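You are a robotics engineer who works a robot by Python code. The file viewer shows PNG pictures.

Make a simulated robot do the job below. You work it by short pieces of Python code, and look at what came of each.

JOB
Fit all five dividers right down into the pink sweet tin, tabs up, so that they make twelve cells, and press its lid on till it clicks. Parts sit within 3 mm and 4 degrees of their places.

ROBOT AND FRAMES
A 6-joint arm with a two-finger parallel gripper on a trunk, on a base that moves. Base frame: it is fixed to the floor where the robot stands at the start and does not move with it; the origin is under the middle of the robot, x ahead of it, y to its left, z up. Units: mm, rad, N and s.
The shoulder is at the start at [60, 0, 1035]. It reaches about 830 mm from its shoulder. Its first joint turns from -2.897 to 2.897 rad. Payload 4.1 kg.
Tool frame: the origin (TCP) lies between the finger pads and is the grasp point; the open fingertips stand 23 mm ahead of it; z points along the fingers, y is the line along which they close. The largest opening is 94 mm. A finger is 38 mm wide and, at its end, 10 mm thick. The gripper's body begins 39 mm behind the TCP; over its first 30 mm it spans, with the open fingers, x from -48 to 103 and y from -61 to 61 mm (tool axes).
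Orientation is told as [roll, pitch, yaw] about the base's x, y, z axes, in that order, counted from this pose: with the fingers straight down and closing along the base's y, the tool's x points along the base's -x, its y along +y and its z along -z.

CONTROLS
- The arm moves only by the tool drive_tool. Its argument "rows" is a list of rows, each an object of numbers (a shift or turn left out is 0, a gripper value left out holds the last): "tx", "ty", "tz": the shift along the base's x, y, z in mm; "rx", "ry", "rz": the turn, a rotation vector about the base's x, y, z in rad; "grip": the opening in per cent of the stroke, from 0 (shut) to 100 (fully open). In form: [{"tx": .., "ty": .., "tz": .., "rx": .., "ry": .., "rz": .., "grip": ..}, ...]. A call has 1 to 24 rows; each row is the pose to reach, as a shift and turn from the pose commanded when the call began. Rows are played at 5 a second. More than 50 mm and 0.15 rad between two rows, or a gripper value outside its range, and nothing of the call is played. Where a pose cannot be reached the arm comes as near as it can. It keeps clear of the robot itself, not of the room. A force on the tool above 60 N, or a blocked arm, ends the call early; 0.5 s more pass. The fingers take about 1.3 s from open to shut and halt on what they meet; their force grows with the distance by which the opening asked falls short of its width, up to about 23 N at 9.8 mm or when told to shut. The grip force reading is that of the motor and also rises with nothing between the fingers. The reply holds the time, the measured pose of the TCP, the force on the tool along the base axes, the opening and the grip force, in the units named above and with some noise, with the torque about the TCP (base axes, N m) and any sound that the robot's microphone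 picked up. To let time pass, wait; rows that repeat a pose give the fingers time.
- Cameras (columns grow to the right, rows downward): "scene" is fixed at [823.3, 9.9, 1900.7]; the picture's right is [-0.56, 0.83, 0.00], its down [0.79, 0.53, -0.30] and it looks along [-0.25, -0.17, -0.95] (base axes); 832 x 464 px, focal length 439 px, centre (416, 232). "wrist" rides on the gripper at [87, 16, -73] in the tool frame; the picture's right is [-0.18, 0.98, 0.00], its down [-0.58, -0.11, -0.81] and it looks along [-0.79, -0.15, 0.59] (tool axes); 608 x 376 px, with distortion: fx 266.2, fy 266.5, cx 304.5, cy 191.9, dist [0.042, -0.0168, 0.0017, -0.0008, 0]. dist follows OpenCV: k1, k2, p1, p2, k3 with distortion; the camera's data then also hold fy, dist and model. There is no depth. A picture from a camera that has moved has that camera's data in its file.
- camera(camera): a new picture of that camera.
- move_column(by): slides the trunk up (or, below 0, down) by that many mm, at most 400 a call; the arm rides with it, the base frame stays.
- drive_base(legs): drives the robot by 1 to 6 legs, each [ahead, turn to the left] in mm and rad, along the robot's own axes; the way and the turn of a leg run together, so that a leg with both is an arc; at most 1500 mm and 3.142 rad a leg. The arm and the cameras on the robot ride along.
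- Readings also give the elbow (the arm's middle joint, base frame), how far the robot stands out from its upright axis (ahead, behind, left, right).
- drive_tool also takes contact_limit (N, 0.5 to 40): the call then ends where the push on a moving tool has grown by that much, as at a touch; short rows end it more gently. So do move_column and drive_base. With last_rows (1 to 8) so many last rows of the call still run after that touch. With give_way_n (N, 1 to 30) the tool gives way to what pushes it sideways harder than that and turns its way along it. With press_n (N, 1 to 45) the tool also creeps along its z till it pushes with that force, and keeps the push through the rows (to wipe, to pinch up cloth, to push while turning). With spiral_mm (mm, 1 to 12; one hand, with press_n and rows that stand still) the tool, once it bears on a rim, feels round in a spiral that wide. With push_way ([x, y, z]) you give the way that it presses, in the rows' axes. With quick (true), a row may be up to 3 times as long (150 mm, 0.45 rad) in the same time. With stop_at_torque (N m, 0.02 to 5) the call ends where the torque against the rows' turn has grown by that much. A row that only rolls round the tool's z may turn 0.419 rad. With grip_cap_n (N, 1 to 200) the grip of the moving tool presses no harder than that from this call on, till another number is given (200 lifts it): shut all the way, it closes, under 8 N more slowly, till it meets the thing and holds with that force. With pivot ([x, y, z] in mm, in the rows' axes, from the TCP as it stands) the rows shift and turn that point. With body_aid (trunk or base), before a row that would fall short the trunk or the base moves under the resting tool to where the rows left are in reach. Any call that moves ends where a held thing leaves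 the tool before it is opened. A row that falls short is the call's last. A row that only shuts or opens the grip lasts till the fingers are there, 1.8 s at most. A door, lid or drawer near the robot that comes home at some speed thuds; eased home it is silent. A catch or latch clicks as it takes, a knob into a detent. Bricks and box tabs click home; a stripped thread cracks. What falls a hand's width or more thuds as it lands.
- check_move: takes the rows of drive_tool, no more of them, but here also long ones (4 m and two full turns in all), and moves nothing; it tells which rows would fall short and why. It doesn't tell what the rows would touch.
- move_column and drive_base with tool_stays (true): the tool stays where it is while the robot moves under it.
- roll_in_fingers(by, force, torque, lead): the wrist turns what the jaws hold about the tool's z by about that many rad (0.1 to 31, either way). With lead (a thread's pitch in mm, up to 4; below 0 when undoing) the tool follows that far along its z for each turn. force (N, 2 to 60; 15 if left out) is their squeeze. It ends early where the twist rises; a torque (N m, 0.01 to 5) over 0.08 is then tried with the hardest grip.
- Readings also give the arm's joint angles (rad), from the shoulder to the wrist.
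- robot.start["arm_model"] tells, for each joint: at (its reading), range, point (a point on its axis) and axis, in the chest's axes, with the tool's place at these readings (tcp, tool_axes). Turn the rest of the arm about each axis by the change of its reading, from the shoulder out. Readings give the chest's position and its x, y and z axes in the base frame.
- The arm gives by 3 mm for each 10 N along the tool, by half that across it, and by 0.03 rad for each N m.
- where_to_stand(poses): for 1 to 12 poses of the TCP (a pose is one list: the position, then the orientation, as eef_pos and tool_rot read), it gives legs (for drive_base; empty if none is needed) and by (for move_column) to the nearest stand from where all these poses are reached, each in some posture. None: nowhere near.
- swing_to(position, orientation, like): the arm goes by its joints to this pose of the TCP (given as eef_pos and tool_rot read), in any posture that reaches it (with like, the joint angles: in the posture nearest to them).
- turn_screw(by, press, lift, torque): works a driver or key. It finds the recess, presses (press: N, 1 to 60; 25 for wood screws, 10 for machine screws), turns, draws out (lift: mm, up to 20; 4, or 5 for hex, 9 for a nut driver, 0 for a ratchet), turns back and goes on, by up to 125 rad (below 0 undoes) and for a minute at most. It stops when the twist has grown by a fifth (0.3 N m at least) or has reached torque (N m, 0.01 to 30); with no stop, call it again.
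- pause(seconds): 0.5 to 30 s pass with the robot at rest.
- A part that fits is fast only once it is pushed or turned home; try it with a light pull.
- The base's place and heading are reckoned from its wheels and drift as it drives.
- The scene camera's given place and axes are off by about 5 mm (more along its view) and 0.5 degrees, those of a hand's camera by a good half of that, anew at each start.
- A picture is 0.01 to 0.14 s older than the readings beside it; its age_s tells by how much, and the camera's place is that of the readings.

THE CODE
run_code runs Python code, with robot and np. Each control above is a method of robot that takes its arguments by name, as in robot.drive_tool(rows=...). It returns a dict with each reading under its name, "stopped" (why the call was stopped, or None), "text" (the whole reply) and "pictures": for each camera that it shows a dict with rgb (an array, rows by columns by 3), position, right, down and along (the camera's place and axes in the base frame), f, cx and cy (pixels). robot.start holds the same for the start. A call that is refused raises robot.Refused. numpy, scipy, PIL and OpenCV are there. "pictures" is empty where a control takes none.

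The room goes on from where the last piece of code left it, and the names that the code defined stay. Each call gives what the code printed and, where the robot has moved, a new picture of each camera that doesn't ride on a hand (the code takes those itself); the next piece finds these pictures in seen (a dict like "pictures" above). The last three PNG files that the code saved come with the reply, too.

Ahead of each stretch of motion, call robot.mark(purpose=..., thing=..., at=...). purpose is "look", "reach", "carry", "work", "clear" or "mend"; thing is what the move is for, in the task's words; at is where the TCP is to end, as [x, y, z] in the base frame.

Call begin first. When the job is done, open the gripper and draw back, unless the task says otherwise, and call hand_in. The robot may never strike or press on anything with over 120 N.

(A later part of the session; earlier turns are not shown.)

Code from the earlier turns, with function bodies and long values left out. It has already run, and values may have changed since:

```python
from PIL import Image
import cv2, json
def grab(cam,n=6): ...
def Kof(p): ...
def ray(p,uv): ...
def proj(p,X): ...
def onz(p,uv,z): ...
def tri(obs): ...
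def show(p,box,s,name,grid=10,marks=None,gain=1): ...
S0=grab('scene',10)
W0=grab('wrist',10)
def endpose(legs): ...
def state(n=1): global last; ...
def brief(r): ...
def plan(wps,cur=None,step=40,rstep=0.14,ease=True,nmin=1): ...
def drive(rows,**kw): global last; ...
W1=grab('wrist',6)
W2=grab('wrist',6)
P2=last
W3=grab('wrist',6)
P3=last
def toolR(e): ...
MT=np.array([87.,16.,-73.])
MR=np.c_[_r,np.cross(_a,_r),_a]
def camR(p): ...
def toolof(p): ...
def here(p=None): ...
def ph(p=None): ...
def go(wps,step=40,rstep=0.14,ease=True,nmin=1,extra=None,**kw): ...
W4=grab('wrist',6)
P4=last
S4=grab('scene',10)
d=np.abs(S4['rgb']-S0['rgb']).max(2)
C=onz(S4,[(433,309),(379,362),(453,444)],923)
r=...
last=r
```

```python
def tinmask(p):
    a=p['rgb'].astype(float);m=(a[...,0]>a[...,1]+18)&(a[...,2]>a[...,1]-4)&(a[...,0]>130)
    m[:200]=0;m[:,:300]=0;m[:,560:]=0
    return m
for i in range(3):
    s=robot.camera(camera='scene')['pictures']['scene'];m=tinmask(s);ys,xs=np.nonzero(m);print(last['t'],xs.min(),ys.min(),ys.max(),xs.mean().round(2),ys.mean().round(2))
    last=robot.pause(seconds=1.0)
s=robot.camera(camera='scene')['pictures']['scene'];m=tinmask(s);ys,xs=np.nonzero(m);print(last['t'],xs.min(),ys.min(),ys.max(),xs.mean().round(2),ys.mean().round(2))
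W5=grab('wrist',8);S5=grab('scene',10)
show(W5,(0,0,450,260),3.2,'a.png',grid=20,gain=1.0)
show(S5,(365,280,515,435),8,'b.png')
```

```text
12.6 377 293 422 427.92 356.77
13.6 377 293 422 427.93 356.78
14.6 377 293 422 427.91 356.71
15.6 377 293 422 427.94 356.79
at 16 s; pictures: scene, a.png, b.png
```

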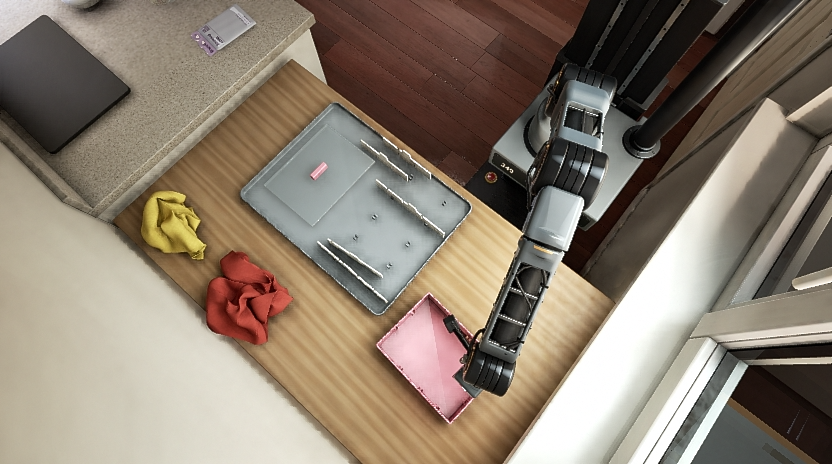

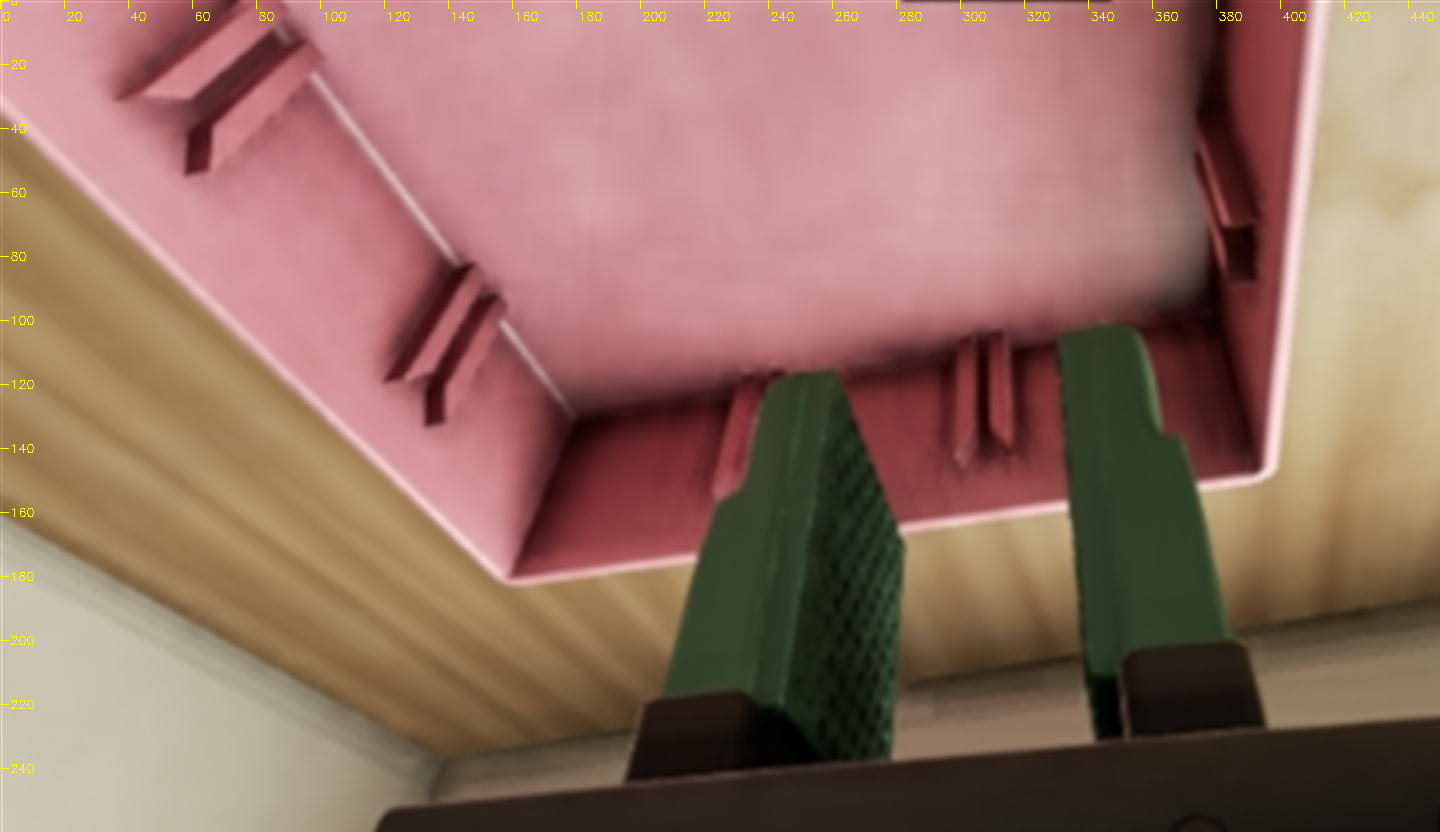

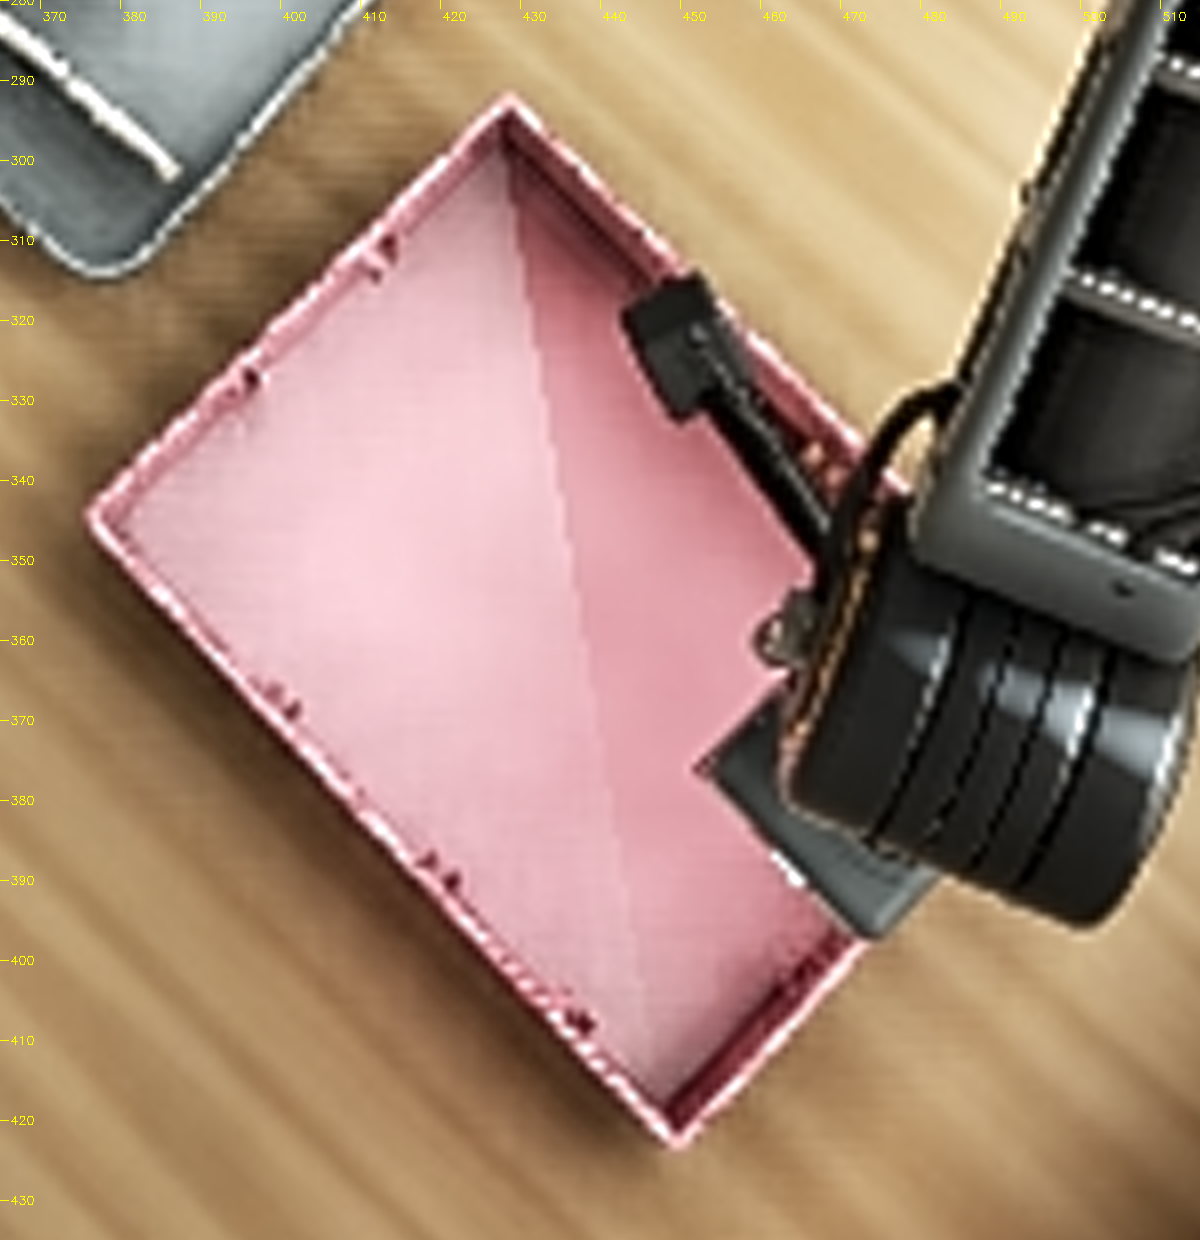

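```python
from scipy.ndimage import map_coordinates, gaussian_filter1d
PAR={}   # name -> [value, prior mean, prior sigma]
def par(n,v,s): PAR[n]=[float(v),float(v),float(s)]
def V(): return {k:v[0] for k,v in PAR.items()}
for a in 'xyz':
    par('he_t'+a,0,3);par('he_r'+a,0,0.006);par('sc_t'+a,0,7);par('sc_r'+a,0,0.01)
par('sc_f',0,0.003);par('he_f',0,0.002)
par('b_x',0,4);par('b_y',0,4);par('b_r',0,0.01)
VIEWS={}
def addview(n,p,kind='w',pre=False,sp=0.6,sr=0.0015):
    VIEWS[n]=dict(p=p,kind=kind,pre=pre)
    if kind=='w':
        VIEWS[n]['T']=toolof(p)
        for a in 'xyz': par(n+'_t'+a,0,sp);par(n+'_r'+a,0,sr)
def v3(P,n): return np.array([P[n+'x'],P[n+'y'],P[n+'z']])
def rod(v): return cv2.Rodrigues(np.array(v,float))[0]
def toolpose(P,n):
    v=VIEWS[n];t,Rt=v['T']
    t=t+v3(P,n+'_t');Rt=rod(v3(P,n+'_r'))@Rt
    if v['pre']:
        Rb=rod([0,0,P['b_r']]);t=Rb@t+[P['b_x'],P['b_y'],0];Rt=Rb@Rt
    return t,Rt
def mount(P): return MT+v3(P,'he_t'),rod(v3(P,'he_r'))@MR
def cam(P,n):
    if n=='tool':
        t,Rc=mount(P);q=dict(W0);fs=1+P['he_f']
    else:
        v=VIEWS[n];q=dict(v['p'])
        if v['kind']=='s':
            t=q['position']+v3(P,'sc_t');Rc=rod(v3(P,'sc_r'))@camR(q);fs=1+P['sc_f']
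        else:
            tt,Rt=toolpose(P,n);mt,mr=mount(P);t=tt+Rt@mt;Rc=Rt@mr;fs=1+P['he_f']
    q['f']=q['f']*fs
    if 'fy' in q:q['fy']=q['fy']*fs
    q.update(position=t,right=Rc[:,0],down=Rc[:,1],along=Rc[:,2]);return q
def fproj(q,X):
    X=np.array(X,float).reshape(-1,3)-q['position']
    z=X@q['along'];x=X@q['right']/z;y=X@q['down']/z
    if 'dist' in q:
        k1,k2,p1,p2,k3=q['dist'];r2=x*x+y*y;g=1+k1*r2+k2*r2*r2
        x,y=x*g+2*p1*x*y+p2*(r2+2*x*x),y*g+p1*(r2+2*y*y)+2*p2*x*y
    return np.c_[q['f']*x+q['cx'],q.get('fy',q['f'])*y+q['cy']]
OBS={}
def pt(view,label,fn,uv,s=0.6): OBS[(view,label)]=dict(k='p',fn=fn,uv=np.array(uv,float),s=s)
def ln(view,label,fn,uvs,s=0.5):
    uvs=np.array(uvs,float).reshape(-1,2);q=W0 if view=='tool' else VIEWS[view]['p']
    n=cv2.undistortPoints(uvs.reshape(-1,1,2),Kof(q),np.array(q.get('dist',np.zeros(5)),float)).reshape(-1,2)
    OBS[(view,label)]=dict(k='l',fn=fn,uv=uvs,n=n,s=s)
def res1(P,q,o):
    if o['k']=='p': return fproj(q,o['fn'](P))[0]-o['uv']
    A,B=o['fn'](P);N=np.cross(np.array(A)-q['position'],np.array(B)-q['position'])
    l=np.array([N@q['right'],N@q['down'],N@q['along']]);fs=1+(P['he_f'] if 'dist' in q else P['sc_f'])
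    return (o['n']/fs@l[:2]+l[2])/np.hypot(l[0],l[1])*q['f']
EXTRA={}
def solve(verbose=True,free=None):
    global COV,NAMES
    names=[n for n in PAR if free is None or free(n)];base=V()
    mu=np.array([PAR[n][1] for n in names]);sg=np.array([PAR[n][2] for n in names])
    def f(x):
        P=dict(base);P.update(zip(names,mu+x*sg));C={};r=[x]
        for (v,l),o in OBS.items():
            if v not in C:C[v]=cam(P,v)
            e=res1(P,C[v],o)/o['s'];r.append(np.sign(e)*np.sqrt(8*(np.sqrt(1+e*e/4)-1)))
        for fn in EXTRA.values(): r.append(np.atleast_1d(fn(P)))
        return np.concatenate(r)
    x=(np.array([PAR[n][0] for n in names])-mu)/sg
    for it in range(12):
        r0=f(x);J=np.array([(f(x+1e-4*e)-r0)/1e-4 for e in np.eye(len(x))]).T
        dx=-np.linalg.solve(J.T@J,J.T@r0);k=1
        while (f(x+k*dx)**2).sum()>(r0**2).sum() and k>0.01:k/=2
        x=x+k*dx
        if (r0**2).sum()-(f(x)**2).sum()<0.02:break
    for n,v in zip(names,mu+x*sg):PAR[n][0]=float(v)
    COV=np.linalg.inv(J.T@J)*np.outer(sg,sg);NAMES=names
    r=f(x);print('chi2',round((r**2).sum(),1),'dof',len(r)-len(x))
    if verbose:
        P=V()
        for (v,l),o in OBS.items():
            e=res1(P,cam(P,v),o)
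            if np.abs(e).max()>1.8*o['s']:print('  ',v,l,e)
def rep(*pre):
    for p in pre:
        print('; '.join('%s %.2f±%.2f'%((n,)+tuple(np.array([PAR[n][0],np.sqrt(COV[i,i])])*(57.296 if (n[-3:-1]=='_r' or n.endswith(('_th','_r','_ln','_tl'))) else 1))) for i,n in enumerate(NAMES) if n.startswith(p)))
def ridge(view,fn,t0,t1,n=4,half=4,ch=1,mode='ridge',sub=7,sign=1):
    """sub-pixel points along a predicted line"""
    P=V();q=cam(P,view);A,B=map(np.array,fn(P));img=q['rgb'][...,ch] if np.isscalar(ch) else q['rgb']@np.array(ch,float)
    out=[];ed=np.linspace(t0,t1,n+1);ss=np.arange(-half-2,half+2.01,0.1)
    for a,b in zip(ed[:-1],ed[1:]):
        ts=np.linspace(a,b,sub*2+1);U=fproj(q,A+ts[:,None]*(B-A));d=U[-1]-U[0];d/=np.linalg.norm(d);nn=np.array([-d[1],d[0]])
        G=U[:,None,:]+ss[None,:,None]*nn
        pr=map_coordinates(img,[G[...,1],G[...,0]],order=3,mode='nearest').mean(0)
        if mode=='ridge': sc=-gaussian_filter1d(pr,7,order=2)*sign
        else: sc=np.abs(gaussian_filter1d(pr,5,order=1)) if sign==0 else sign*gaussian_filter1d(pr,5,order=1)
        sc[np.abs(ss)>half]=-1e9
        out.append(U[sub]+ss[np.argmax(sc)]*nn)
    return np.array(out)
for n,p,pre in (('W0',W0,1),('W1',W1,1),('W2',W2,0),('W3',W3,0),('W5',W5,0)): addview(n,p,pre=pre)
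addview('S0',S0,'s');addview('S5',S5,'s')
# fingers
par('f_a',18.5,1);par('f_top',-20,5);par('f_d',0,1);par('f_tip',23,0.5)
def fing(side,w,xs,z): return lambda P:[xs*P['f_a'],side*(w/2+P['f_d']),P[z]]
for l,a,uv in (('Lnt',(-1,93.9,1,'f_tip'),(189,126.3)),('Lft',(-1,93.9,-1,'f_tip'),(224.7,178.7)),('Lnu',(-1,93.9,1,'f_top'),(147,229.3)),('Rnt',(1,93.9,1,'f_tip'),(416.7,91)),('Rft',(1,93.9,-1,'f_tip'),(406,153)),('Rnu',(1,93.9,1,'f_top'),(461.5,198)),
   ('Lnt2',(-1,28.1,1,'f_tip'),(260.3,115.7)),('Lft2',(-1,28.1,-1,'f_tip'),(282.3,170.5)),('Lnu2',(-1,28.1,1,'f_top'),(244,220.5)),('Rnt2',(1,28.1,1,'f_tip'),(331,104.5))):
    pt('tool',l,fing(*a),uv,0.8)
# tin: a along the long side (towards +y), b across (away from the robot)
par('T_a',110,5);par('T_b',81,5);par('T_z',923,10);par('T_fl',871,10);par('T_w',2,0.5);par('tab_z',868,10)
def addtin(n,x,y,th): par(n+'_x',x,30);par(n+'_y',y,30);par(n+'_th',np.radians(th),0.1)
def tin(P,n,a,b,z):
    c,s=np.cos(P[n+'_th']),np.sin(P[n+'_th']);return np.array([P[n+'_x']+a*c+b*s,P[n+'_y']+a*s-b*c,z])
addtin('t0',836,93,77.8);addtin('t1',768,28,77.8)
def rim(n,side):
    e={'near':((-1,-1),(1,-1)),'far':((-1,1),(1,1)),'lo':((-1,-1),(-1,1)),'hi':((1,-1),(1,1))}[side]
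    return lambda P:[tin(P,n,sa*P['T_a'],sb*P['T_b'],P['T_z']) for sa,sb in e]
def rimc(n,sa,sb,off=0,z='T_z'): return lambda P:tin(P,n,sa*(P['T_a']+off*P['T_w']/2),sb*(P['T_b']+off*P['T_w']/2),P[z])
pt('W3','A',rimc('t0',-1,-1),(244.2,71.5),1);pt('W3','D',rimc('t0',-1,1),(61.5,104.5),1);pt('W3','B',rimc('t0',1,-1),(301.5,217.5),1)
pt('W3','Ab',rimc('t0',-1,-1,1,'tab_z'),(253.5,37),1);pt('W3','Db',rimc('t0',-1,1,1,'tab_z'),(90,69),1.5);pt('W3','Cf',rimc('t0',1,1,-1,'T_fl'),(204.8,200),0.7)
pt('S0','A',rimc('t0',-1,-1),(438,334),1);pt('S0','D',rimc('t0',-1,1),(383.3,388.5),1);pt('S0','B',rimc('t0',1,-1),(512.7,412),1)
pt('W0','B',rimc('t0',1,-1,1),(602,229.5),1);pt('W0','Bb',rimc('t0',1,-1,1,'tab_z'),(586,208),1);pt('W0','C',rimc('t0',1,1),(545.3,259.5),1)
pt('W5','C',rimc('t1',1,1),(159,181.5),1);pt('W5','B',rimc('t1',1,-1),(397.5,147.5),1);pt('W5','Cf',rimc('t1',1,1,-1,'T_fl'),(180,130.8),0.8)
pt('S5','A',rimc('t1',-1,-1),(428.7,292.3),1);pt('S5','D',rimc('t1',-1,1),(376.5,344.5),1);pt('S5','C',rimc('t1',1,1),(449.6,422.7),1)
# dividers: s along (towards +y), top of body at D_z, tab top at D_t
par('D_z',905,10);par('D_b',872,10);par('D_t',919,10);par('L_h',108,5);par('S_h',78,5);par('D_w',2.7,0.6)
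def adddiv(n,x,y,th): par(n+'_x',x,20);par(n+'_y',y,20);par(n+'_th',np.radians(th),0.1);par(n+'_ln',0,0.03 if n[0]=='L' else 0.004)
def div(P,n,s,z,side=0):
    c,sn=np.cos(P[n+'_th']),np.sin(P[n+'_th']);b=side*P['D_w']/2+(z-P['D_z'])*P[n+'_ln']
    return np.array([P[n+'_x']+s*c+b*sn,P[n+'_y']+s*sn-b*c,z])
for a in (('S1',404,-302,83.5),('S2',440,-346,83.5),('S3',690,-256,89),('L1',512,-217,83.5),('L2',721,-240,83.3)): adddiv(*a)
def dend(n,sg,z='D_z',side=0): return lambda P:div(P,n,sg*P[n[0]+'_h'],P[z],side)
def dtop(n): return lambda P:[dend(n,-1)(P),dend(n,1)(P)]
for v,n,sg,uv in (('W0','S1',-1,(283.3,126.7)),('W0','S1',1,(396.5,120)),('W0','S2',-1,(261.5,149.5)),('W0','S2',1,(364,144)),('W0','L1',-1,(329,170.3)),('W0','S3',-1,(335,224)),('W0','S3',1,(408,218.5)),('W0','L2',1,(425.5,225)),
  ('S0','S1',-1,(383,137.3)),('S0','S1',1,(430,173)),('S0','S2',-1,(360.3,139)),('S0','S2',1,(407,175)),('S0','L1',-1,(376,179)),('S0','L1',1,(444,233)),('S0','S3',-1,(327,238)),('S0','S3',1,(382,275.5)),('S0','L2',-1,(317,241)),('S0','L2',1,(386.5,301.5)),
  ('W2','L1',-1,(192.7,37.7)),('W2','L1',1,(289.8,174.3)),('W2','S2',1,(272.5,66.1)),('W2','S3',-1,(75.3,111.5)),('W2','S3',1,(182.9,182.8)),('W2','L2',-1,(51.3,108.1)),('W2','L2',1,(184.9,202.8)),('W2','S1',1,(323.3,84.8)),
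  ('W1','L1',-1,(74.5,28.5)),('W1','L1',1,(209.5,172)),('W1','S2',1,(167.5,65)),('W1','S1',1,(223.5,89.5)),('W1','L2',1,(100.5,196))):
    pt(v,n+str(sg),dend(n,sg),uv,0.7 if v!='W1' else 1.0)
for v,n,sg,uv in (('W2','L1',-1,(202.4,24.1)),('W2','S3',-1,(89.6,94.6)),('W2','L2',-1,(67.5,92.3)),('W0','S1',1,(393,107)),('W1','L1',-1,(92,14))):
    pt(v,n+str(sg)+'b',dend(n,sg,'D_b',-1),uv,0.9)
solve();rep('he_','sc_','b_','f_','T_','tab','t0','t1','D_','L','S')
```

```text
chi2 48.9 dof 128
   tool Rft [-0.58  1.96]
he_tx -1.44±0.60; he_rx 0.10±0.11; he_ty 1.07±0.30; he_ry 0.05±0.13; he_tz 2.59±0.77; he_rz 0.18±0.14; he_f -0.00±0.00
sc_tx 1.30±5.22; sc_rx -0.03±0.30; sc_ty -1.62±5.31; sc_ry -0.38±0.30; sc_tz -2.69±4.27; sc_rz 0.14±0.16; sc_f 0.00±0.00
b_x -0.75±1.30; b_y -0.04±1.62; b_r 0.01±0.16
f_a 18.07±0.23; f_top -28.08±0.62; f_d 1.09±0.23; f_tip 22.92±0.49
T_a 110.36±0.74; T_b 80.54±0.73; T_z 916.94±1.57; T_fl 865.64±2.08; T_w 2.02±0.46
tab_z 862.95±2.22
t0_x 841.13±1.60; t0_y 94.21±1.38; t0_th 77.85±0.24
t1_x 774.02±1.11; t1_y 28.98±1.11; t1_th 78.71±0.31
D_z 897.25±1.59; D_b 866.11±1.91; D_t 919.00±10.00; D_w 2.81±0.59
L_h 109.16±0.51; L1_x 519.97±1.02; L1_y -221.05±0.97; L1_th 83.87±0.31; L1_ln 0.37±1.35; L2_x 728.75±1.56; L2_y -243.76±1.11; L2_th 83.41±0.41; L2_ln 0.78±1.58
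S_h 79.33±0.42; S1_x 410.67±1.09; S1_y -304.20±1.02; S1_th 83.42±0.48; S1_ln -0.02±0.23; S2_x 447.70±1.16; S2_y -349.19±1.00; S2_th 83.53±0.52; S2_ln 0.00±0.23; S3_x 697.08±1.49; S3_y -257.32±1.06; S3_th 89.44±0.53; S3_ln 0.02±0.23
at 16 s; pictures: none, as the robot has not moved
```

```python
def addline(view,label,fn,t0,t1,n=3,s=0.4,**kw):
    u=ridge(view,fn,t0,t1,n,**kw);ln(view,label,fn,u,s);return u
for v,t,side,a,b in (('W3','t0','lo',0.08,0.92),('W3','t0','far',0.05,0.9),('W3','t0','near',0.03,0.2),('W5','t1','hi',0.05,0.3),('W5','t1','hi',0.76,0.95),('W5','t1','far',0.62,0.96),('W5','t1','near',0.72,0.96),
   ('S0','t0','lo',0.08,0.92),('S0','t0','far',0.05,0.85),('S0','t0','near',0.05,0.95),('S0','t0','hi',0.05,0.8),('S5','t1','lo',0.08,0.92),('S5','t1','far',0.05,0.95),('S5','t1','near',0.05,0.25),('S5','t1','hi',0.6,0.95)):
    addline(v,t+side+str(a),rim(t,side),a,b,half=2.5,s=0.45)
for v,n,a,b in (('W0','S1',.03,.38),('W0','S1',.62,.97),('W0','S2',.03,.38),('W0','S2',.62,.97),('W0','L1',.02,.36),('W2','L1',.02,.14),('W2','L1',.2,.36),('W2','S2',.7,.97),('W2','S1',.62,.97),('W2','L2',.02,.28),('W2','S3',.03,.38),
   ('S0','S1',.03,.38),('S0','S1',.62,.97),('S0','S2',.03,.38),('S0','S2',.62,.97),('S0','S3',.03,.38),('S0','S3',.62,.97),('S0','L1',.02,.36),('S0','L1',.7,.97),('S0','L2',.02,.4),('S0','L2',.62,.97)):
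    addline(v,n+'top'+str(a),dtop(n),a,b,n=2,half=2,s=0.5)
# ribs: tips of the funnels
par('R_1',-38,8);par('R_2',23,8);par('R_3',74,8);par('R_b',26.5,4);par('R_b2',-26.5,4);par('R_tip',4.5,2);par('R_z',902,8);par('R_d',3,1.5);par('R_g',1.7,1);par('R_zf',895,8)
def ribp(t,i,sg,out,wall=1,low=False):
    return lambda P:tin(P,t,P['R_%d'%i]+sg*(P['R_g'] if low else P['R_tip']),wall*(P['T_b']-P['T_w']/2-out*P['R_d']),P['R_zf'] if low else P['R_z'])
def ribe(t,nm,sg,out,wall=1,low=False):
    return lambda P:tin(P,t,wall*(P['T_a']-P['T_w']/2-out*P['R_d']),P[nm]+sg*(P['R_g'] if low else P['R_tip']),P['R_zf'] if low else P['R_z'])
for i,a,b in ((1,(125.8,149.5),(134.5,156)),(2,(161.7,184.4),(168.5,189.3)),(3,(183.8,206),(189.3,209.6))):
    pt('W3','r%da'%i,ribp('t0',i,-1,0),a,0.7);pt('W3','r%db'%i,ribp('t0',i,1,0.5),b,0.6)
show(W5,(25,0,200,145),7,'a.png');show(W5,(280,20,420,160),8,'b.png')
solve();rep('he_','sc_','b_','f_','T_','tab','t0','t1','D_','L','S','R_')
```

```text
chi2 67.8 dof 227
   tool Rft [-0.7   2.09]
   W0 S11b [-0.54 -1.67]
   W5 t1hi0.05 [ 0.03 -0.94  0.09]
he_tx -1.36±0.59; he_rx 0.07±0.09; he_ty 0.91±0.26; he_ry 0.08±0.11; he_tz 2.46±0.75; he_rz 0.09±0.12; he_f -0.00±0.00
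sc_tx 1.93±4.82; sc_rx -0.04±0.28; sc_ty -0.39±4.96; sc_ry -0.37±0.28; sc_tz -3.15±3.81; sc_rz 0.21±0.12; sc_f 0.00±0.00
b_x -0.87±1.22; b_y -0.47±1.55; b_r 0.06±0.15
f_a 18.09±0.23; f_top -28.14±0.61; f_d 1.10±0.23; f_tip 22.91±0.49
T_a 111.12±0.45; T_b 81.19±0.41; T_z 916.16±1.11; T_fl 863.64±1.52; T_w 1.93±0.45
tab_z 861.97±1.71
t0_x 841.19±1.00; t0_y 95.56±0.96; t0_th 78.02±0.18
t1_x 775.18±0.72; t1_y 29.90±0.78; t1_th 78.62±0.17
D_z 896.47±1.25; D_b 865.07±1.61; D_t 919.00±10.00; D_w 2.82±0.59
L_h 109.41±0.43; L1_x 520.54±0.70; L1_y -220.44±0.89; L1_th 83.94±0.24; L1_ln 0.40±1.30; L2_x 729.35±0.95; L2_y -242.90±0.99; L2_th 83.53±0.31; L2_ln 0.69±1.56
S_h 79.48±0.37; S1_x 411.34±0.77; S1_y -303.93±0.99; S1_th 83.61±0.31; S1_ln -0.02±0.23; S2_x 448.58±0.81; S2_y -348.97±0.98; S2_th 83.75±0.34; S2_ln 0.00±0.23; S3_x 698.06±0.91; S3_y -256.46±0.95; S3_th 89.71±0.41; S3_ln 0.02±0.23
R_1 -39.60±0.71; R_2 22.48±0.99; R_3 72.52±1.27; R_b 26.50±4.00; R_b2 -26.50±4.00; R_tip 5.37±0.40; R_z 903.12±1.32; R_d 3.62±1.14; R_g 1.70±1.00; R_zf 895.00±8.00
at 16 s; pictures: a.png, b.png
```

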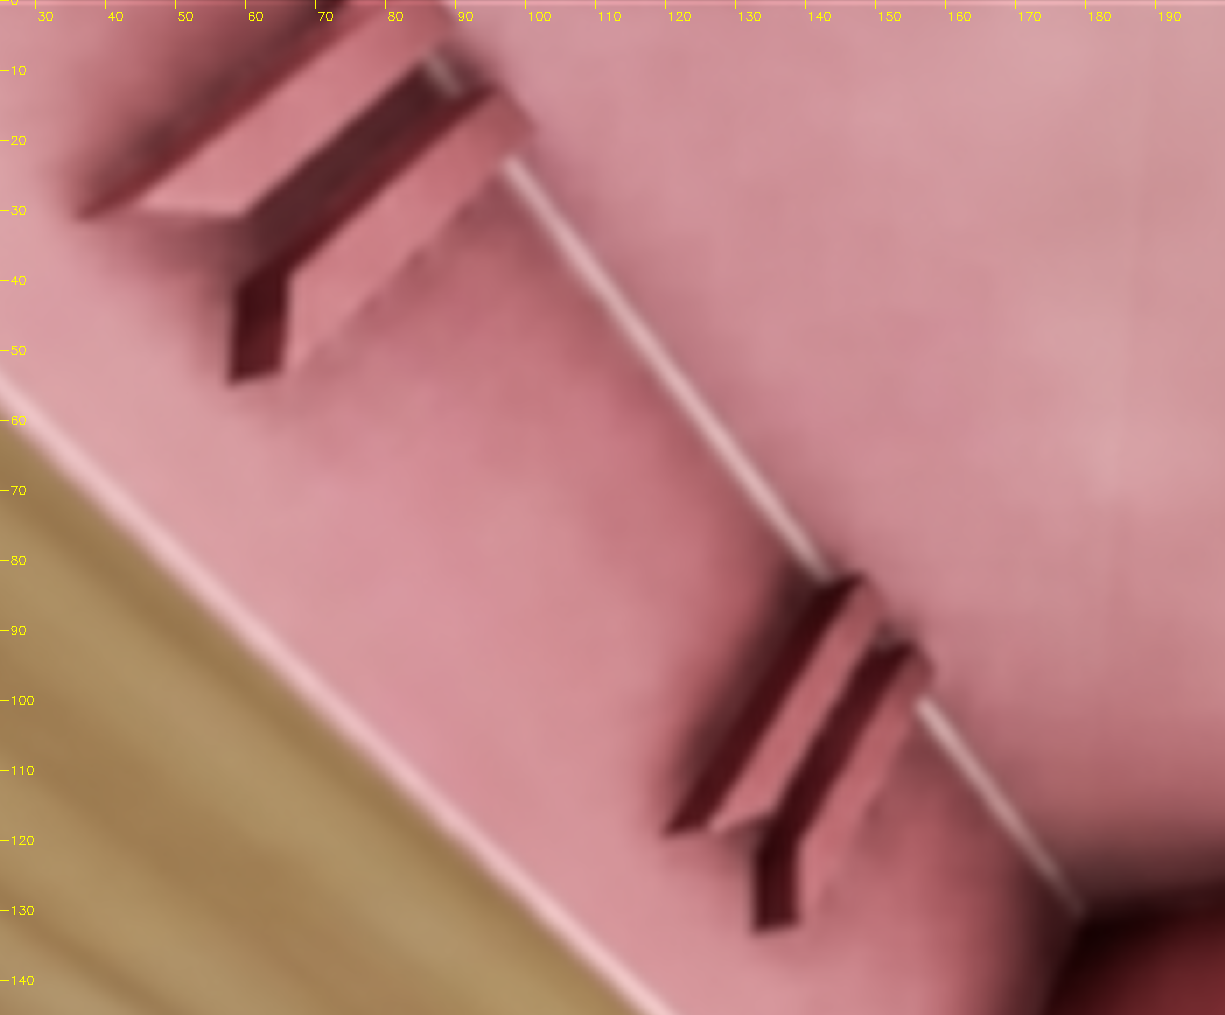

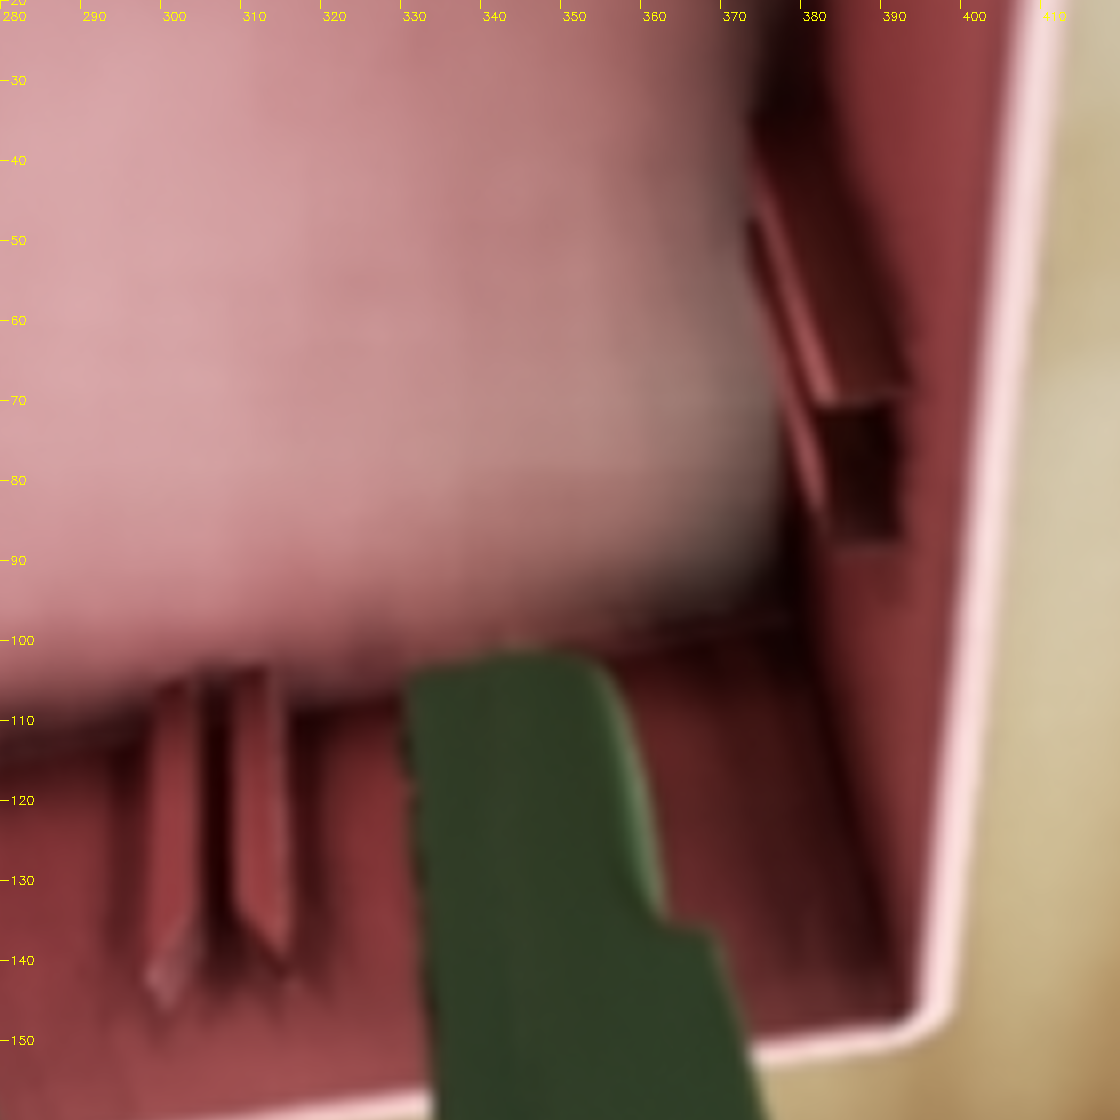

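```python
for i,L in ((2,[(35.3,31.3),(44.5,29.5),(60,31),(66.3,39.3),(57.5,54.8),(65.2,53)]),(3,[(119.3,119.5),(125.7,118.5),(135.3,115.3),(139.3,120),(132.4,133.5),(139,132.3)])):
    for j,(uv,a) in enumerate(zip(L,[(-1,0,1,False),(-1,1,1,False),(-1,1,1,True),(1,1,1,True),(1,0,1,False),(1,1,1,False)])):
        pt('W5','r%d_%d'%(i,j),ribp('t1',i,*a),uv,0.6)
pt('W5','n3a',ribp('t1',3,1,1,-1),(383.7,88.5),.7);pt('W5','n3b',ribp('t1',3,1,0,-1),(392.7,87.7),.7)
for j,(uv,a) in enumerate((((298,141.5),(1,1,1,False)),((304.7,135),(1,1,1,True)),((309,134),(-1,1,1,True)),((316.5,140),(-1,1,1,False)))):
    pt('W5','e%d'%j,ribe('t1','R_b2',*a),uv,0.7)
# slots and tabs of the long dividers
for i,v in ((1,-39.5),(2,22.5),(3,72.5)): par('K_%d'%i,v,8)
par('K_t0',-12,8);par('K_t1',12,8);par('K_s',11.5,3)
SG={'L1':-1,'L2':1}
def slot(n,i): return lambda P:div(P,n,SG[n]*P['K_%d'%i],P['D_z'])
def tabp(n,e):
    if n[0]=='S': return lambda P:div(P,n,e*P['K_s'],P['D_t'])
    return lambda P:div(P,n,SG[n]*P['K_t%d'%(1 if e*SG[n]>0 else 0)],P['D_t'])
for v,l,fn,uv in (('W0','k3',slot('L1',3),(351.2,169.3)),('W0','k2',slot('L1',2),(381.5,168)),('W2','k3',slot('L1',3),(217.3,73)),('W2','k2',slot('L1',2),(243.5,110)),
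  ('W2','l1',slot('L2',1),(106.8,147.3)),('W2','l2',slot('L2',2),(144.3,174.5)),('W2','l3',slot('L2',3),(168.7,191.5)),
  ('W2','lt0',tabp('L2',-1),(115.6,164)),('W2','lt1',tabp('L2',1),(129.5,173.5)),('W2','st0',tabp('S3',-1),(125,155)),('W2','st1',tabp('S3',1),(140,164.5)),
  ('W0','s1t0',tabp('S1',-1),(331.5,131)),('W0','s1t1',tabp('S1',1),(348,130)),('W0','s2t0',tabp('S2',-1),(304.7,153.7)),('W0','s2t1',tabp('S2',1),(320,152.8)),('W0','l1t0',tabp('L1',-1),(394.5,173.5))):
    pt(v,l,fn,uv,0.7)
solve();rep('he_','T_','t1','D_','L','S','R_','K_')
P=V()
# finger profile in the tool frame
q=cam(P,'tool')
for uv in ((353,102),(358,110),(363,135),(369,137),(384,199),(390,201),(396,226)):
    v=ray(q,[uv])[0];X=q['position']+v*(18-q['position'][0])/v[0];print(uv,X-[0,14.05,0])
```

```text
chi2 99.6 dof 295
   tool Rft [-0.72  2.09]
   W0 S11b [-0.58 -1.68]
   W5 t1hi0.05 [ 0.06 -0.91  0.12]
   W5 e3 [-1.44 -0.2 ]
he_tx -1.42±0.58; he_rx 0.07±0.09; he_ty 0.87±0.25; he_ry 0.10±0.10; he_tz 2.46±0.74; he_rz 0.07±0.12; he_f -0.00±0.00
T_a 111.17±0.45; T_b 81.16±0.38; T_z 916.11±1.07; T_fl 863.80±1.47; T_w 2.44±0.40
t1_x 775.22±0.67; t1_y 29.92±0.75; t1_th 78.62±0.15
D_z 896.49±1.21; D_b 865.09±1.58; D_t 910.74±1.25; D_w 2.83±0.59
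L_h 109.42±0.40; L1_x 520.58±0.66; L1_y -220.39±0.86; L1_th 83.94±0.23; L1_ln 0.37±1.28; L2_x 729.37±0.90; L2_y -242.79±0.96; L2_th 83.52±0.29; L2_ln 0.69±1.49
S_h 79.45±0.36; S1_x 411.33±0.76; S1_y -304.10±0.94; S1_th 83.66±0.31; S1_ln -0.02±0.23; S2_x 448.56±0.80; S2_y -348.95±0.95; S2_th 83.76±0.34; S2_ln -0.00±0.23; S3_x 698.14±0.87; S3_y -256.60±0.92; S3_th 89.68±0.41; S3_ln 0.03±0.23
R_1 -40.08±0.59; R_2 21.78±0.32; R_3 71.52±0.41; R_b 26.50±4.00; R_b2 -26.67±0.31; R_tip 5.39±0.09; R_z 903.38±1.12; R_d 4.73±0.21; R_g 1.74±0.12; R_zf 896.53±1.17
K_1 -40.17±0.93; K_2 21.62±0.68; K_3 71.82±0.65; K_t0 -20.15±0.99; K_t1 2.12±0.82; K_s 11.30±0.39
(353, 102) [18.    9.76 22.24]
(358, 110) [18.   11.12 16.77]
(363, 135) [18.   11.25  2.46]
(369, 137) [18.   13.15  1.02]
(384, 199) [ 18.    13.75 -25.71]
(390, 201) [ 18.    15.28 -26.61]
(396, 226) [ 18.    15.33 -34.84]
at 16 s; pictures: none, as the robot has not moved
```

```python
robot.mark(purpose='reach',thing='first long divider',at=[729,-243,908])
go([([745,-60,985],80.5,17),([731,-230,965],83.5,17),([729.4,-242.8,945],83.5,17)])
W6=grab('wrist',8);P6=last
addview('W6',W6)
P=V();q=cam(P,'W6')
mk=[fproj(q,[div(P,n,s,P['D_z']) for s in (-20,P[n[0]+'_h'])]) for n in ('L2','S3')]+[fproj(q,f(P)) for f in (slot('L2',2),slot('L2',3),tabp('L2',1),tabp('S3',1))]
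show(W6,(150,0,450,250),4.5,'a.png',marks=mk)
show(W6,(0,0,608,260),2.3,'b.png',grid=50)
```

```text
stop: None | t 18.3 pos [729.9, -245.8, 940.7] rot [0.11, -0.11, 83.37] F [0.8, 1.4, 0.2] T [0.01, -0.02, 0.0] w 16.1 gf 0.0
    joints allow a turn about the tool's z of: [4.887, -1.047]
here [ 730.11 -246.47  940.42] [-0.02 -0.01 83.47]
at 18 s; pictures: scene, a.png, b.png
```

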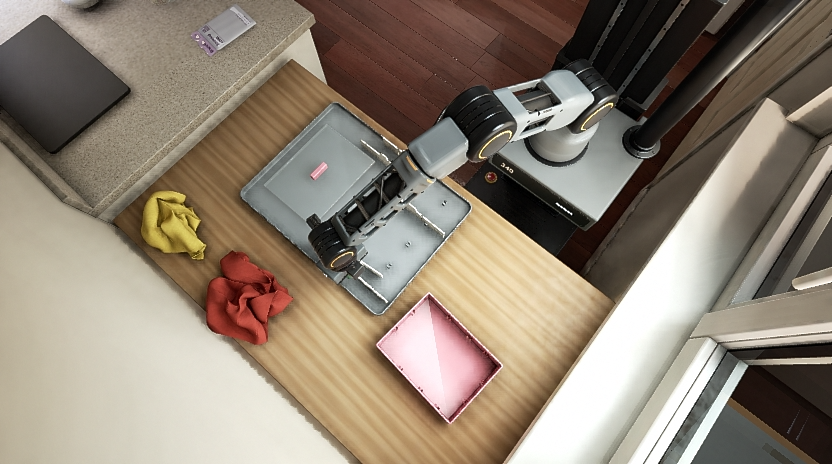

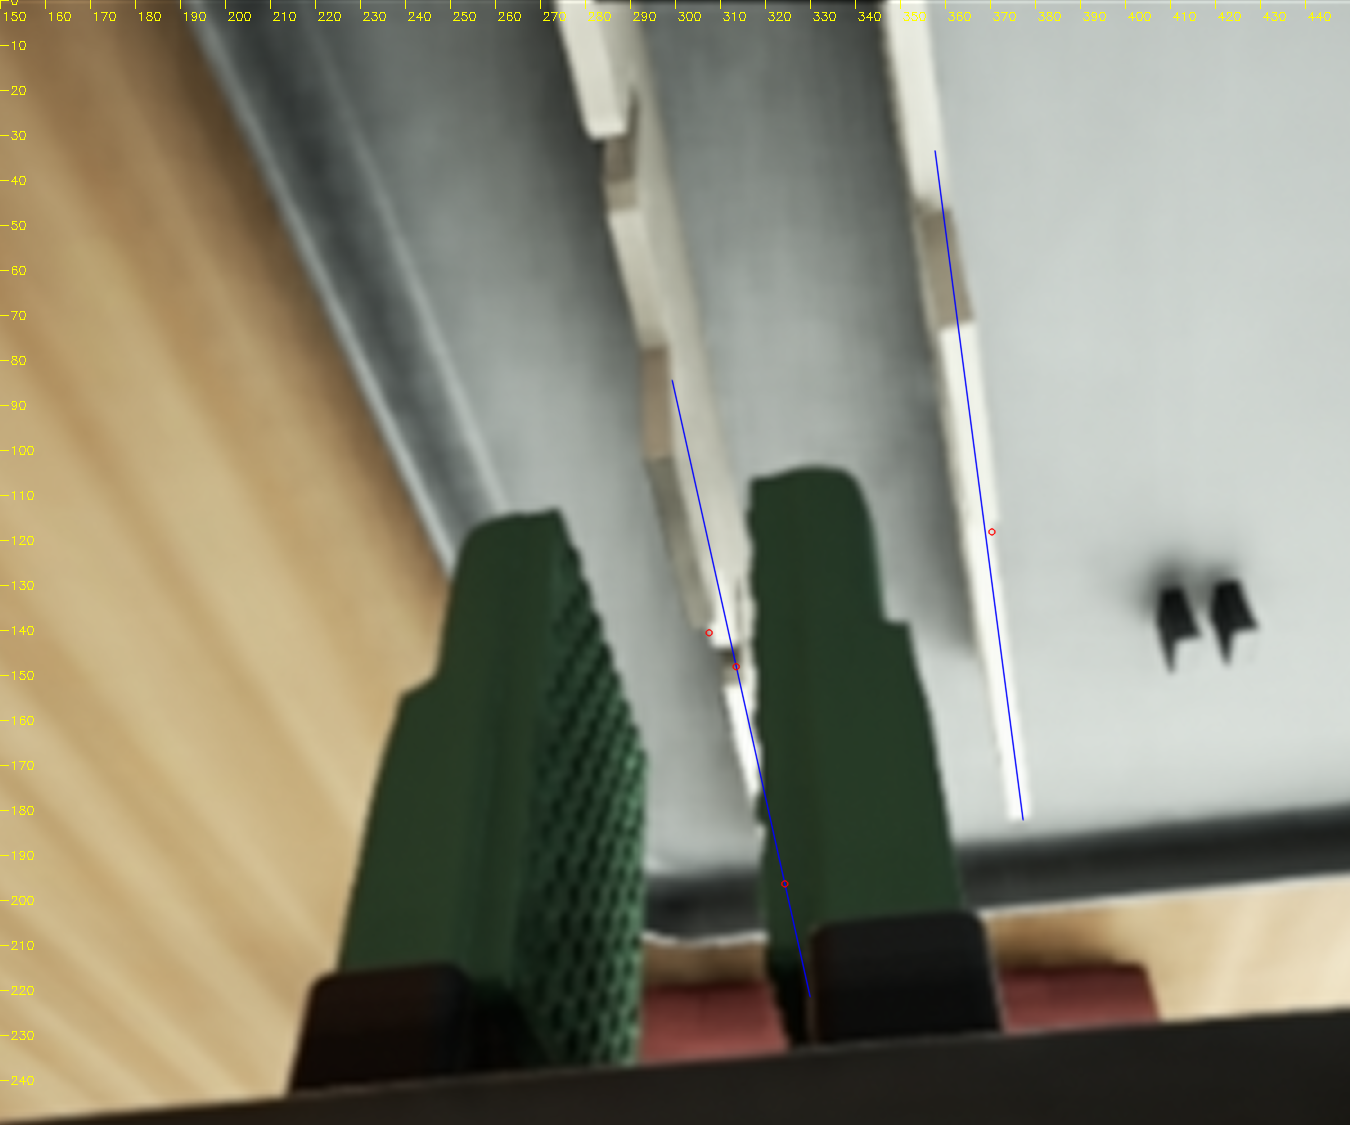

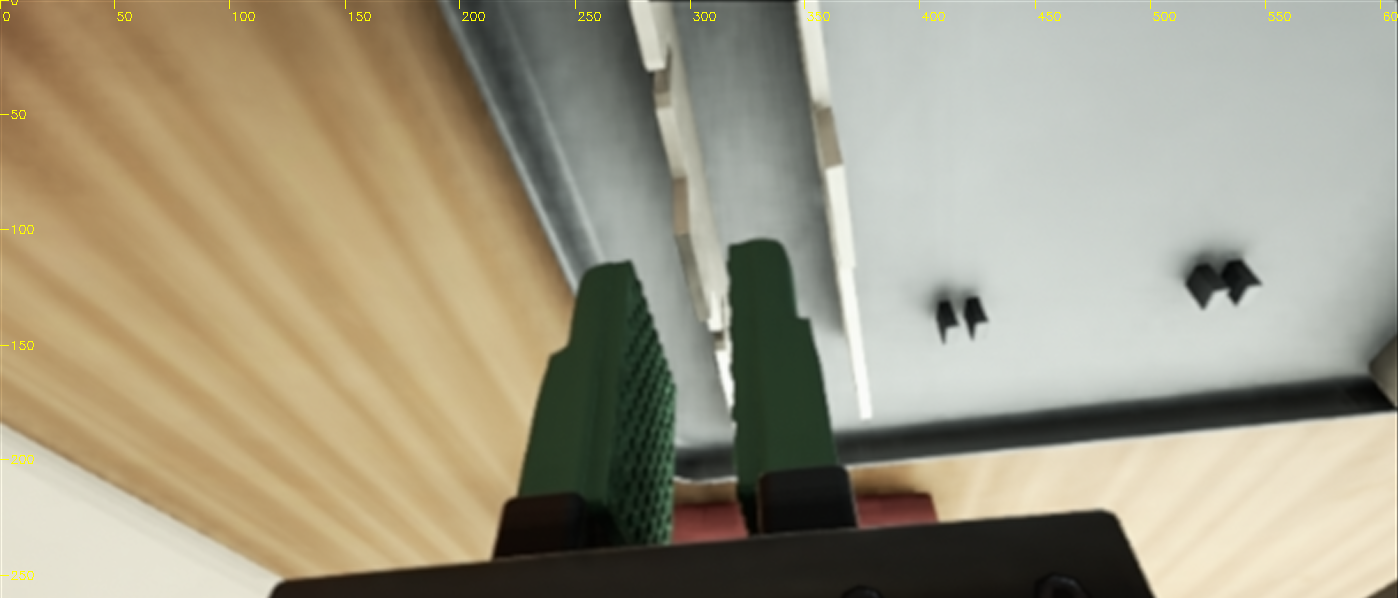

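```python
par('K_f',3,1.5)
def slote(n,i,e): return lambda P:div(P,n,SG[n]*P['K_%d'%i]+e*P['K_f'],P['D_z'])
for l,fn,uv in (('a',slote('L2',1,-1),(284.7,30.2)),('b',slote('L2',1,1),(288.2,46.5)),('c',tabp('L2',-1),(296,101.7)),('d',tabp('L2',1),(305.5,139.7)),('e',slote('L2',2,-1),(311.5,143.6)),('f',slote('L2',2,1),(312.9,152)),
   ('g',tabp('S3',-1),(362.8,72.2)),('h',tabp('S3',1),(369,117)),('i',dend('S3',1),(376.3,181.5))):
    pt('W6',l,fn,uv,0.6)
pt('tool','Lnt3',fing(-1,16.1,1,'f_tip'),(273.5,113.2),.8);pt('tool','Rnt3',fing(1,16.1,1,'f_tip'),(317,106.5),.8);pt('tool','Lft3',fing(-1,16.1,-1,'f_tip'),(293.5,168),.8)
OBS.pop(('tool','Rft'))
S6=grab('scene',10);addview('S6',S6,'s')
for side in ('lo','far','near','hi'): addline('S6',side,rim('t1',side),0.06,0.94,n=4,half=2.5,s=0.4)
solve();rep('he_','T_','t1','D_','L','S','R_','K_','W')
P=V()
for n,r in (('W0',robot.start),('W2',P2),('W3',P3),('W5',P4),('W6',P6)): print(n,np.array(r['eef_pos'])-VIEWS[n]['T'][0],v3(P,n+'_t'))
show(S6,(365,280,515,435),8,'b.png',marks=[fproj(cam(P,'S6'),tin(P,'t1',a,b*77.5,900)) for a in (P['R_1'],P['R_2'],P['R_3']) for b in (-1,1)]+[fproj(cam(P,'S6'),tin(P,'t1',a*107.5,b*26.7,900)) for a in (-1,1) for b in (-1,1)])
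```

```text
chi2 99.6 dof 333
   W0 S11b [-0.6  -1.67]
   W5 t1hi0.05 [ 0.06 -0.91  0.12]
   W5 e3 [-1.45 -0.21]
   tool Lft3 [-0.53  1.46]
he_tx -1.30±0.50; he_rx 0.09±0.08; he_ty 0.88±0.23; he_ry 0.11±0.09; he_tz 2.38±0.68; he_rz 0.04±0.11; he_f -0.00±0.00
T_a 111.34±0.40; T_b 81.35±0.33; T_z 915.89±0.98; T_fl 863.49±1.38; T_w 2.46±0.39
t1_x 775.49±0.56; t1_y 29.83±0.68; t1_th 78.69±0.13
D_z 896.24±0.97; D_b 864.77±1.36; D_t 910.44±1.00; D_w 2.82±0.59
L_h 109.54±0.37; L1_x 520.79±0.54; L1_y -220.71±0.75; L1_th 83.98±0.23; L1_ln 0.32±1.27; L2_x 730.03±0.55; L2_y -243.01±0.77; L2_th 83.68±0.22; L2_ln 0.79±0.88
S_h 79.52±0.32; S1_x 411.48±0.64; S1_y -304.57±0.85; S1_th 83.71±0.30; S1_ln -0.02±0.23; S2_x 448.79±0.66; S2_y -349.45±0.83; S2_th 83.82±0.33; S2_ln -0.00±0.23; S3_x 698.53±0.52; S3_y -256.95±0.70; S3_th 89.79±0.25; S3_ln 0.02±0.23
R_1 -40.15±0.59; R_2 21.75±0.30; R_3 71.60±0.40; R_b 26.50±4.00; R_b2 -26.74±0.30; R_tip 5.41±0.09; R_z 903.14±1.04; R_d 4.75±0.21; R_g 1.75±0.12; R_zf 896.27±1.08
K_1 -40.22±0.52; K_2 21.79±0.50; K_3 71.88±0.64; K_t0 -20.41±0.52; K_t1 1.99±0.55; K_s 11.24±0.20; K_f 3.18±0.15
W0_tx -0.08±0.55; W0_rx 0.01±0.08; W0_ty -0.01±0.54; W0_ry -0.02±0.08; W0_tz -0.04±0.55; W0_rz 0.01±0.08; W1_tx 0.06±0.55; W1_rx 0.01±0.08; W1_ty -0.01±0.54; W1_ry 0.03±0.08; W1_tz -0.22±0.55; W1_rz -0.00±0.08; W2_tx 0.02±0.54; W2_rx -0.01±0.08; W2_ty -0.05±0.53; W2_ry -0.05±0.07; W2_tz 0.40±0.51; W2_rz -0.02±0.08; W3_tx -0.23±0.48; W3_rx -0.01±0.08; W3_ty 0.08±0.49; W3_ry 0.05±0.08; W3_tz -0.22±0.50; W3_rz 0.02±0.08; W5_tx 0.36±0.49; W5_rx -0.02±0.08; W5_ty -0.18±0.51; W5_ry -0.03±0.08; W5_tz 0.18±0.49; W5_rz 0.02±0.08; W6_tx -0.18±0.48; W6_rx 0.00±0.08; W6_ty 0.20±0.52; W6_ry 0.01±0.09; W6_tz 0.06±0.53; W6_rz -0.01±0.08
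W0 [-0.46  1.07 -0.37] [-0.08 -0.01 -0.04]
W2 [1.61 0.26 1.67] [ 0.02 -0.05  0.4 ]
W3 [ 0.5   0.83 -0.81] [-0.23  0.08 -0.22]
W5 [ 1.51  0.54 -0.74] [ 0.36 -0.18  0.18]
W6 [-0.21  0.67  0.28] [-0.18  0.2   0.06]
at 18 s; pictures: b.png
```

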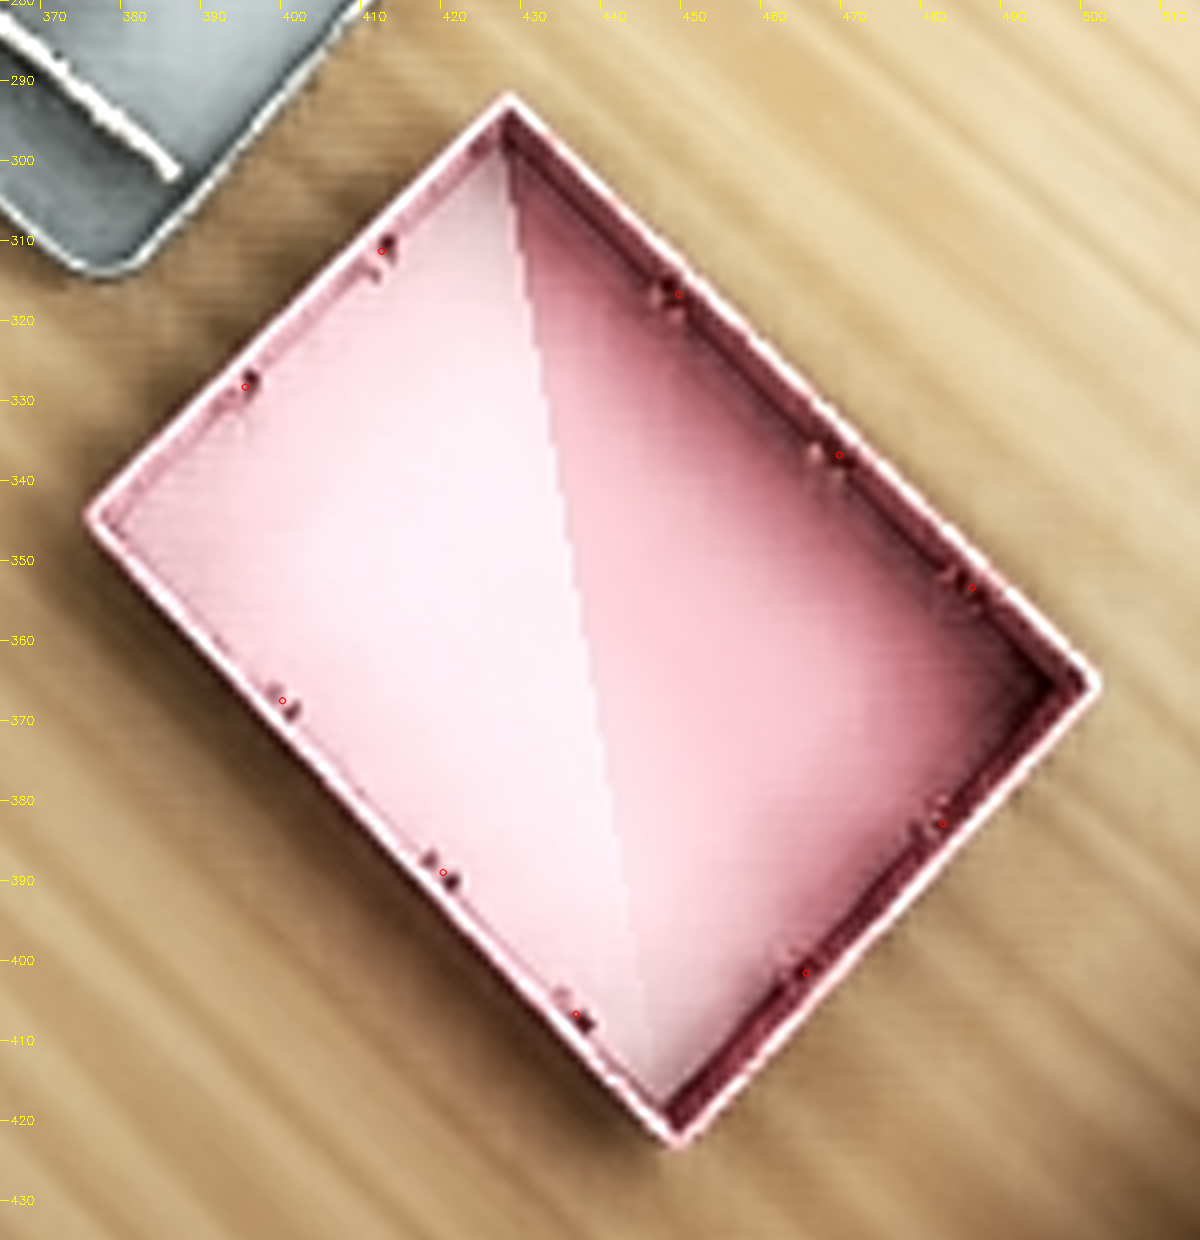

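```python
go([([730.0,-243.0,908],83.7,17)],step=15,contact_limit=4)
W7=grab('wrist',6);addview('W7',W7);P=V();q=cam(P,'W7')
mk=[fproj(q,f(P)) for f in (slote('L2',1,-1),slote('L2',1,1),tabp('L2',-1),tabp('S3',1),dend('S3',1))]
show(W7,(200,0,420,250),4.5,'a.png',marks=mk)
```

```text
stop: None | t 19.9 pos [728.3, -239.7, 907.9] rot [0.06, 0.0, 84.05] F [0.3, -0.1, -0.7] T [-0.04, 0.0, -0.01] w 16.1 gf 0.1
    joints allow a turn about the tool's z of: [4.887, -1.047]
here [ 728.52 -241.4   909.48] [-0.1   0.03 84.01]
at 20 s; pictures: scene, a.png
```

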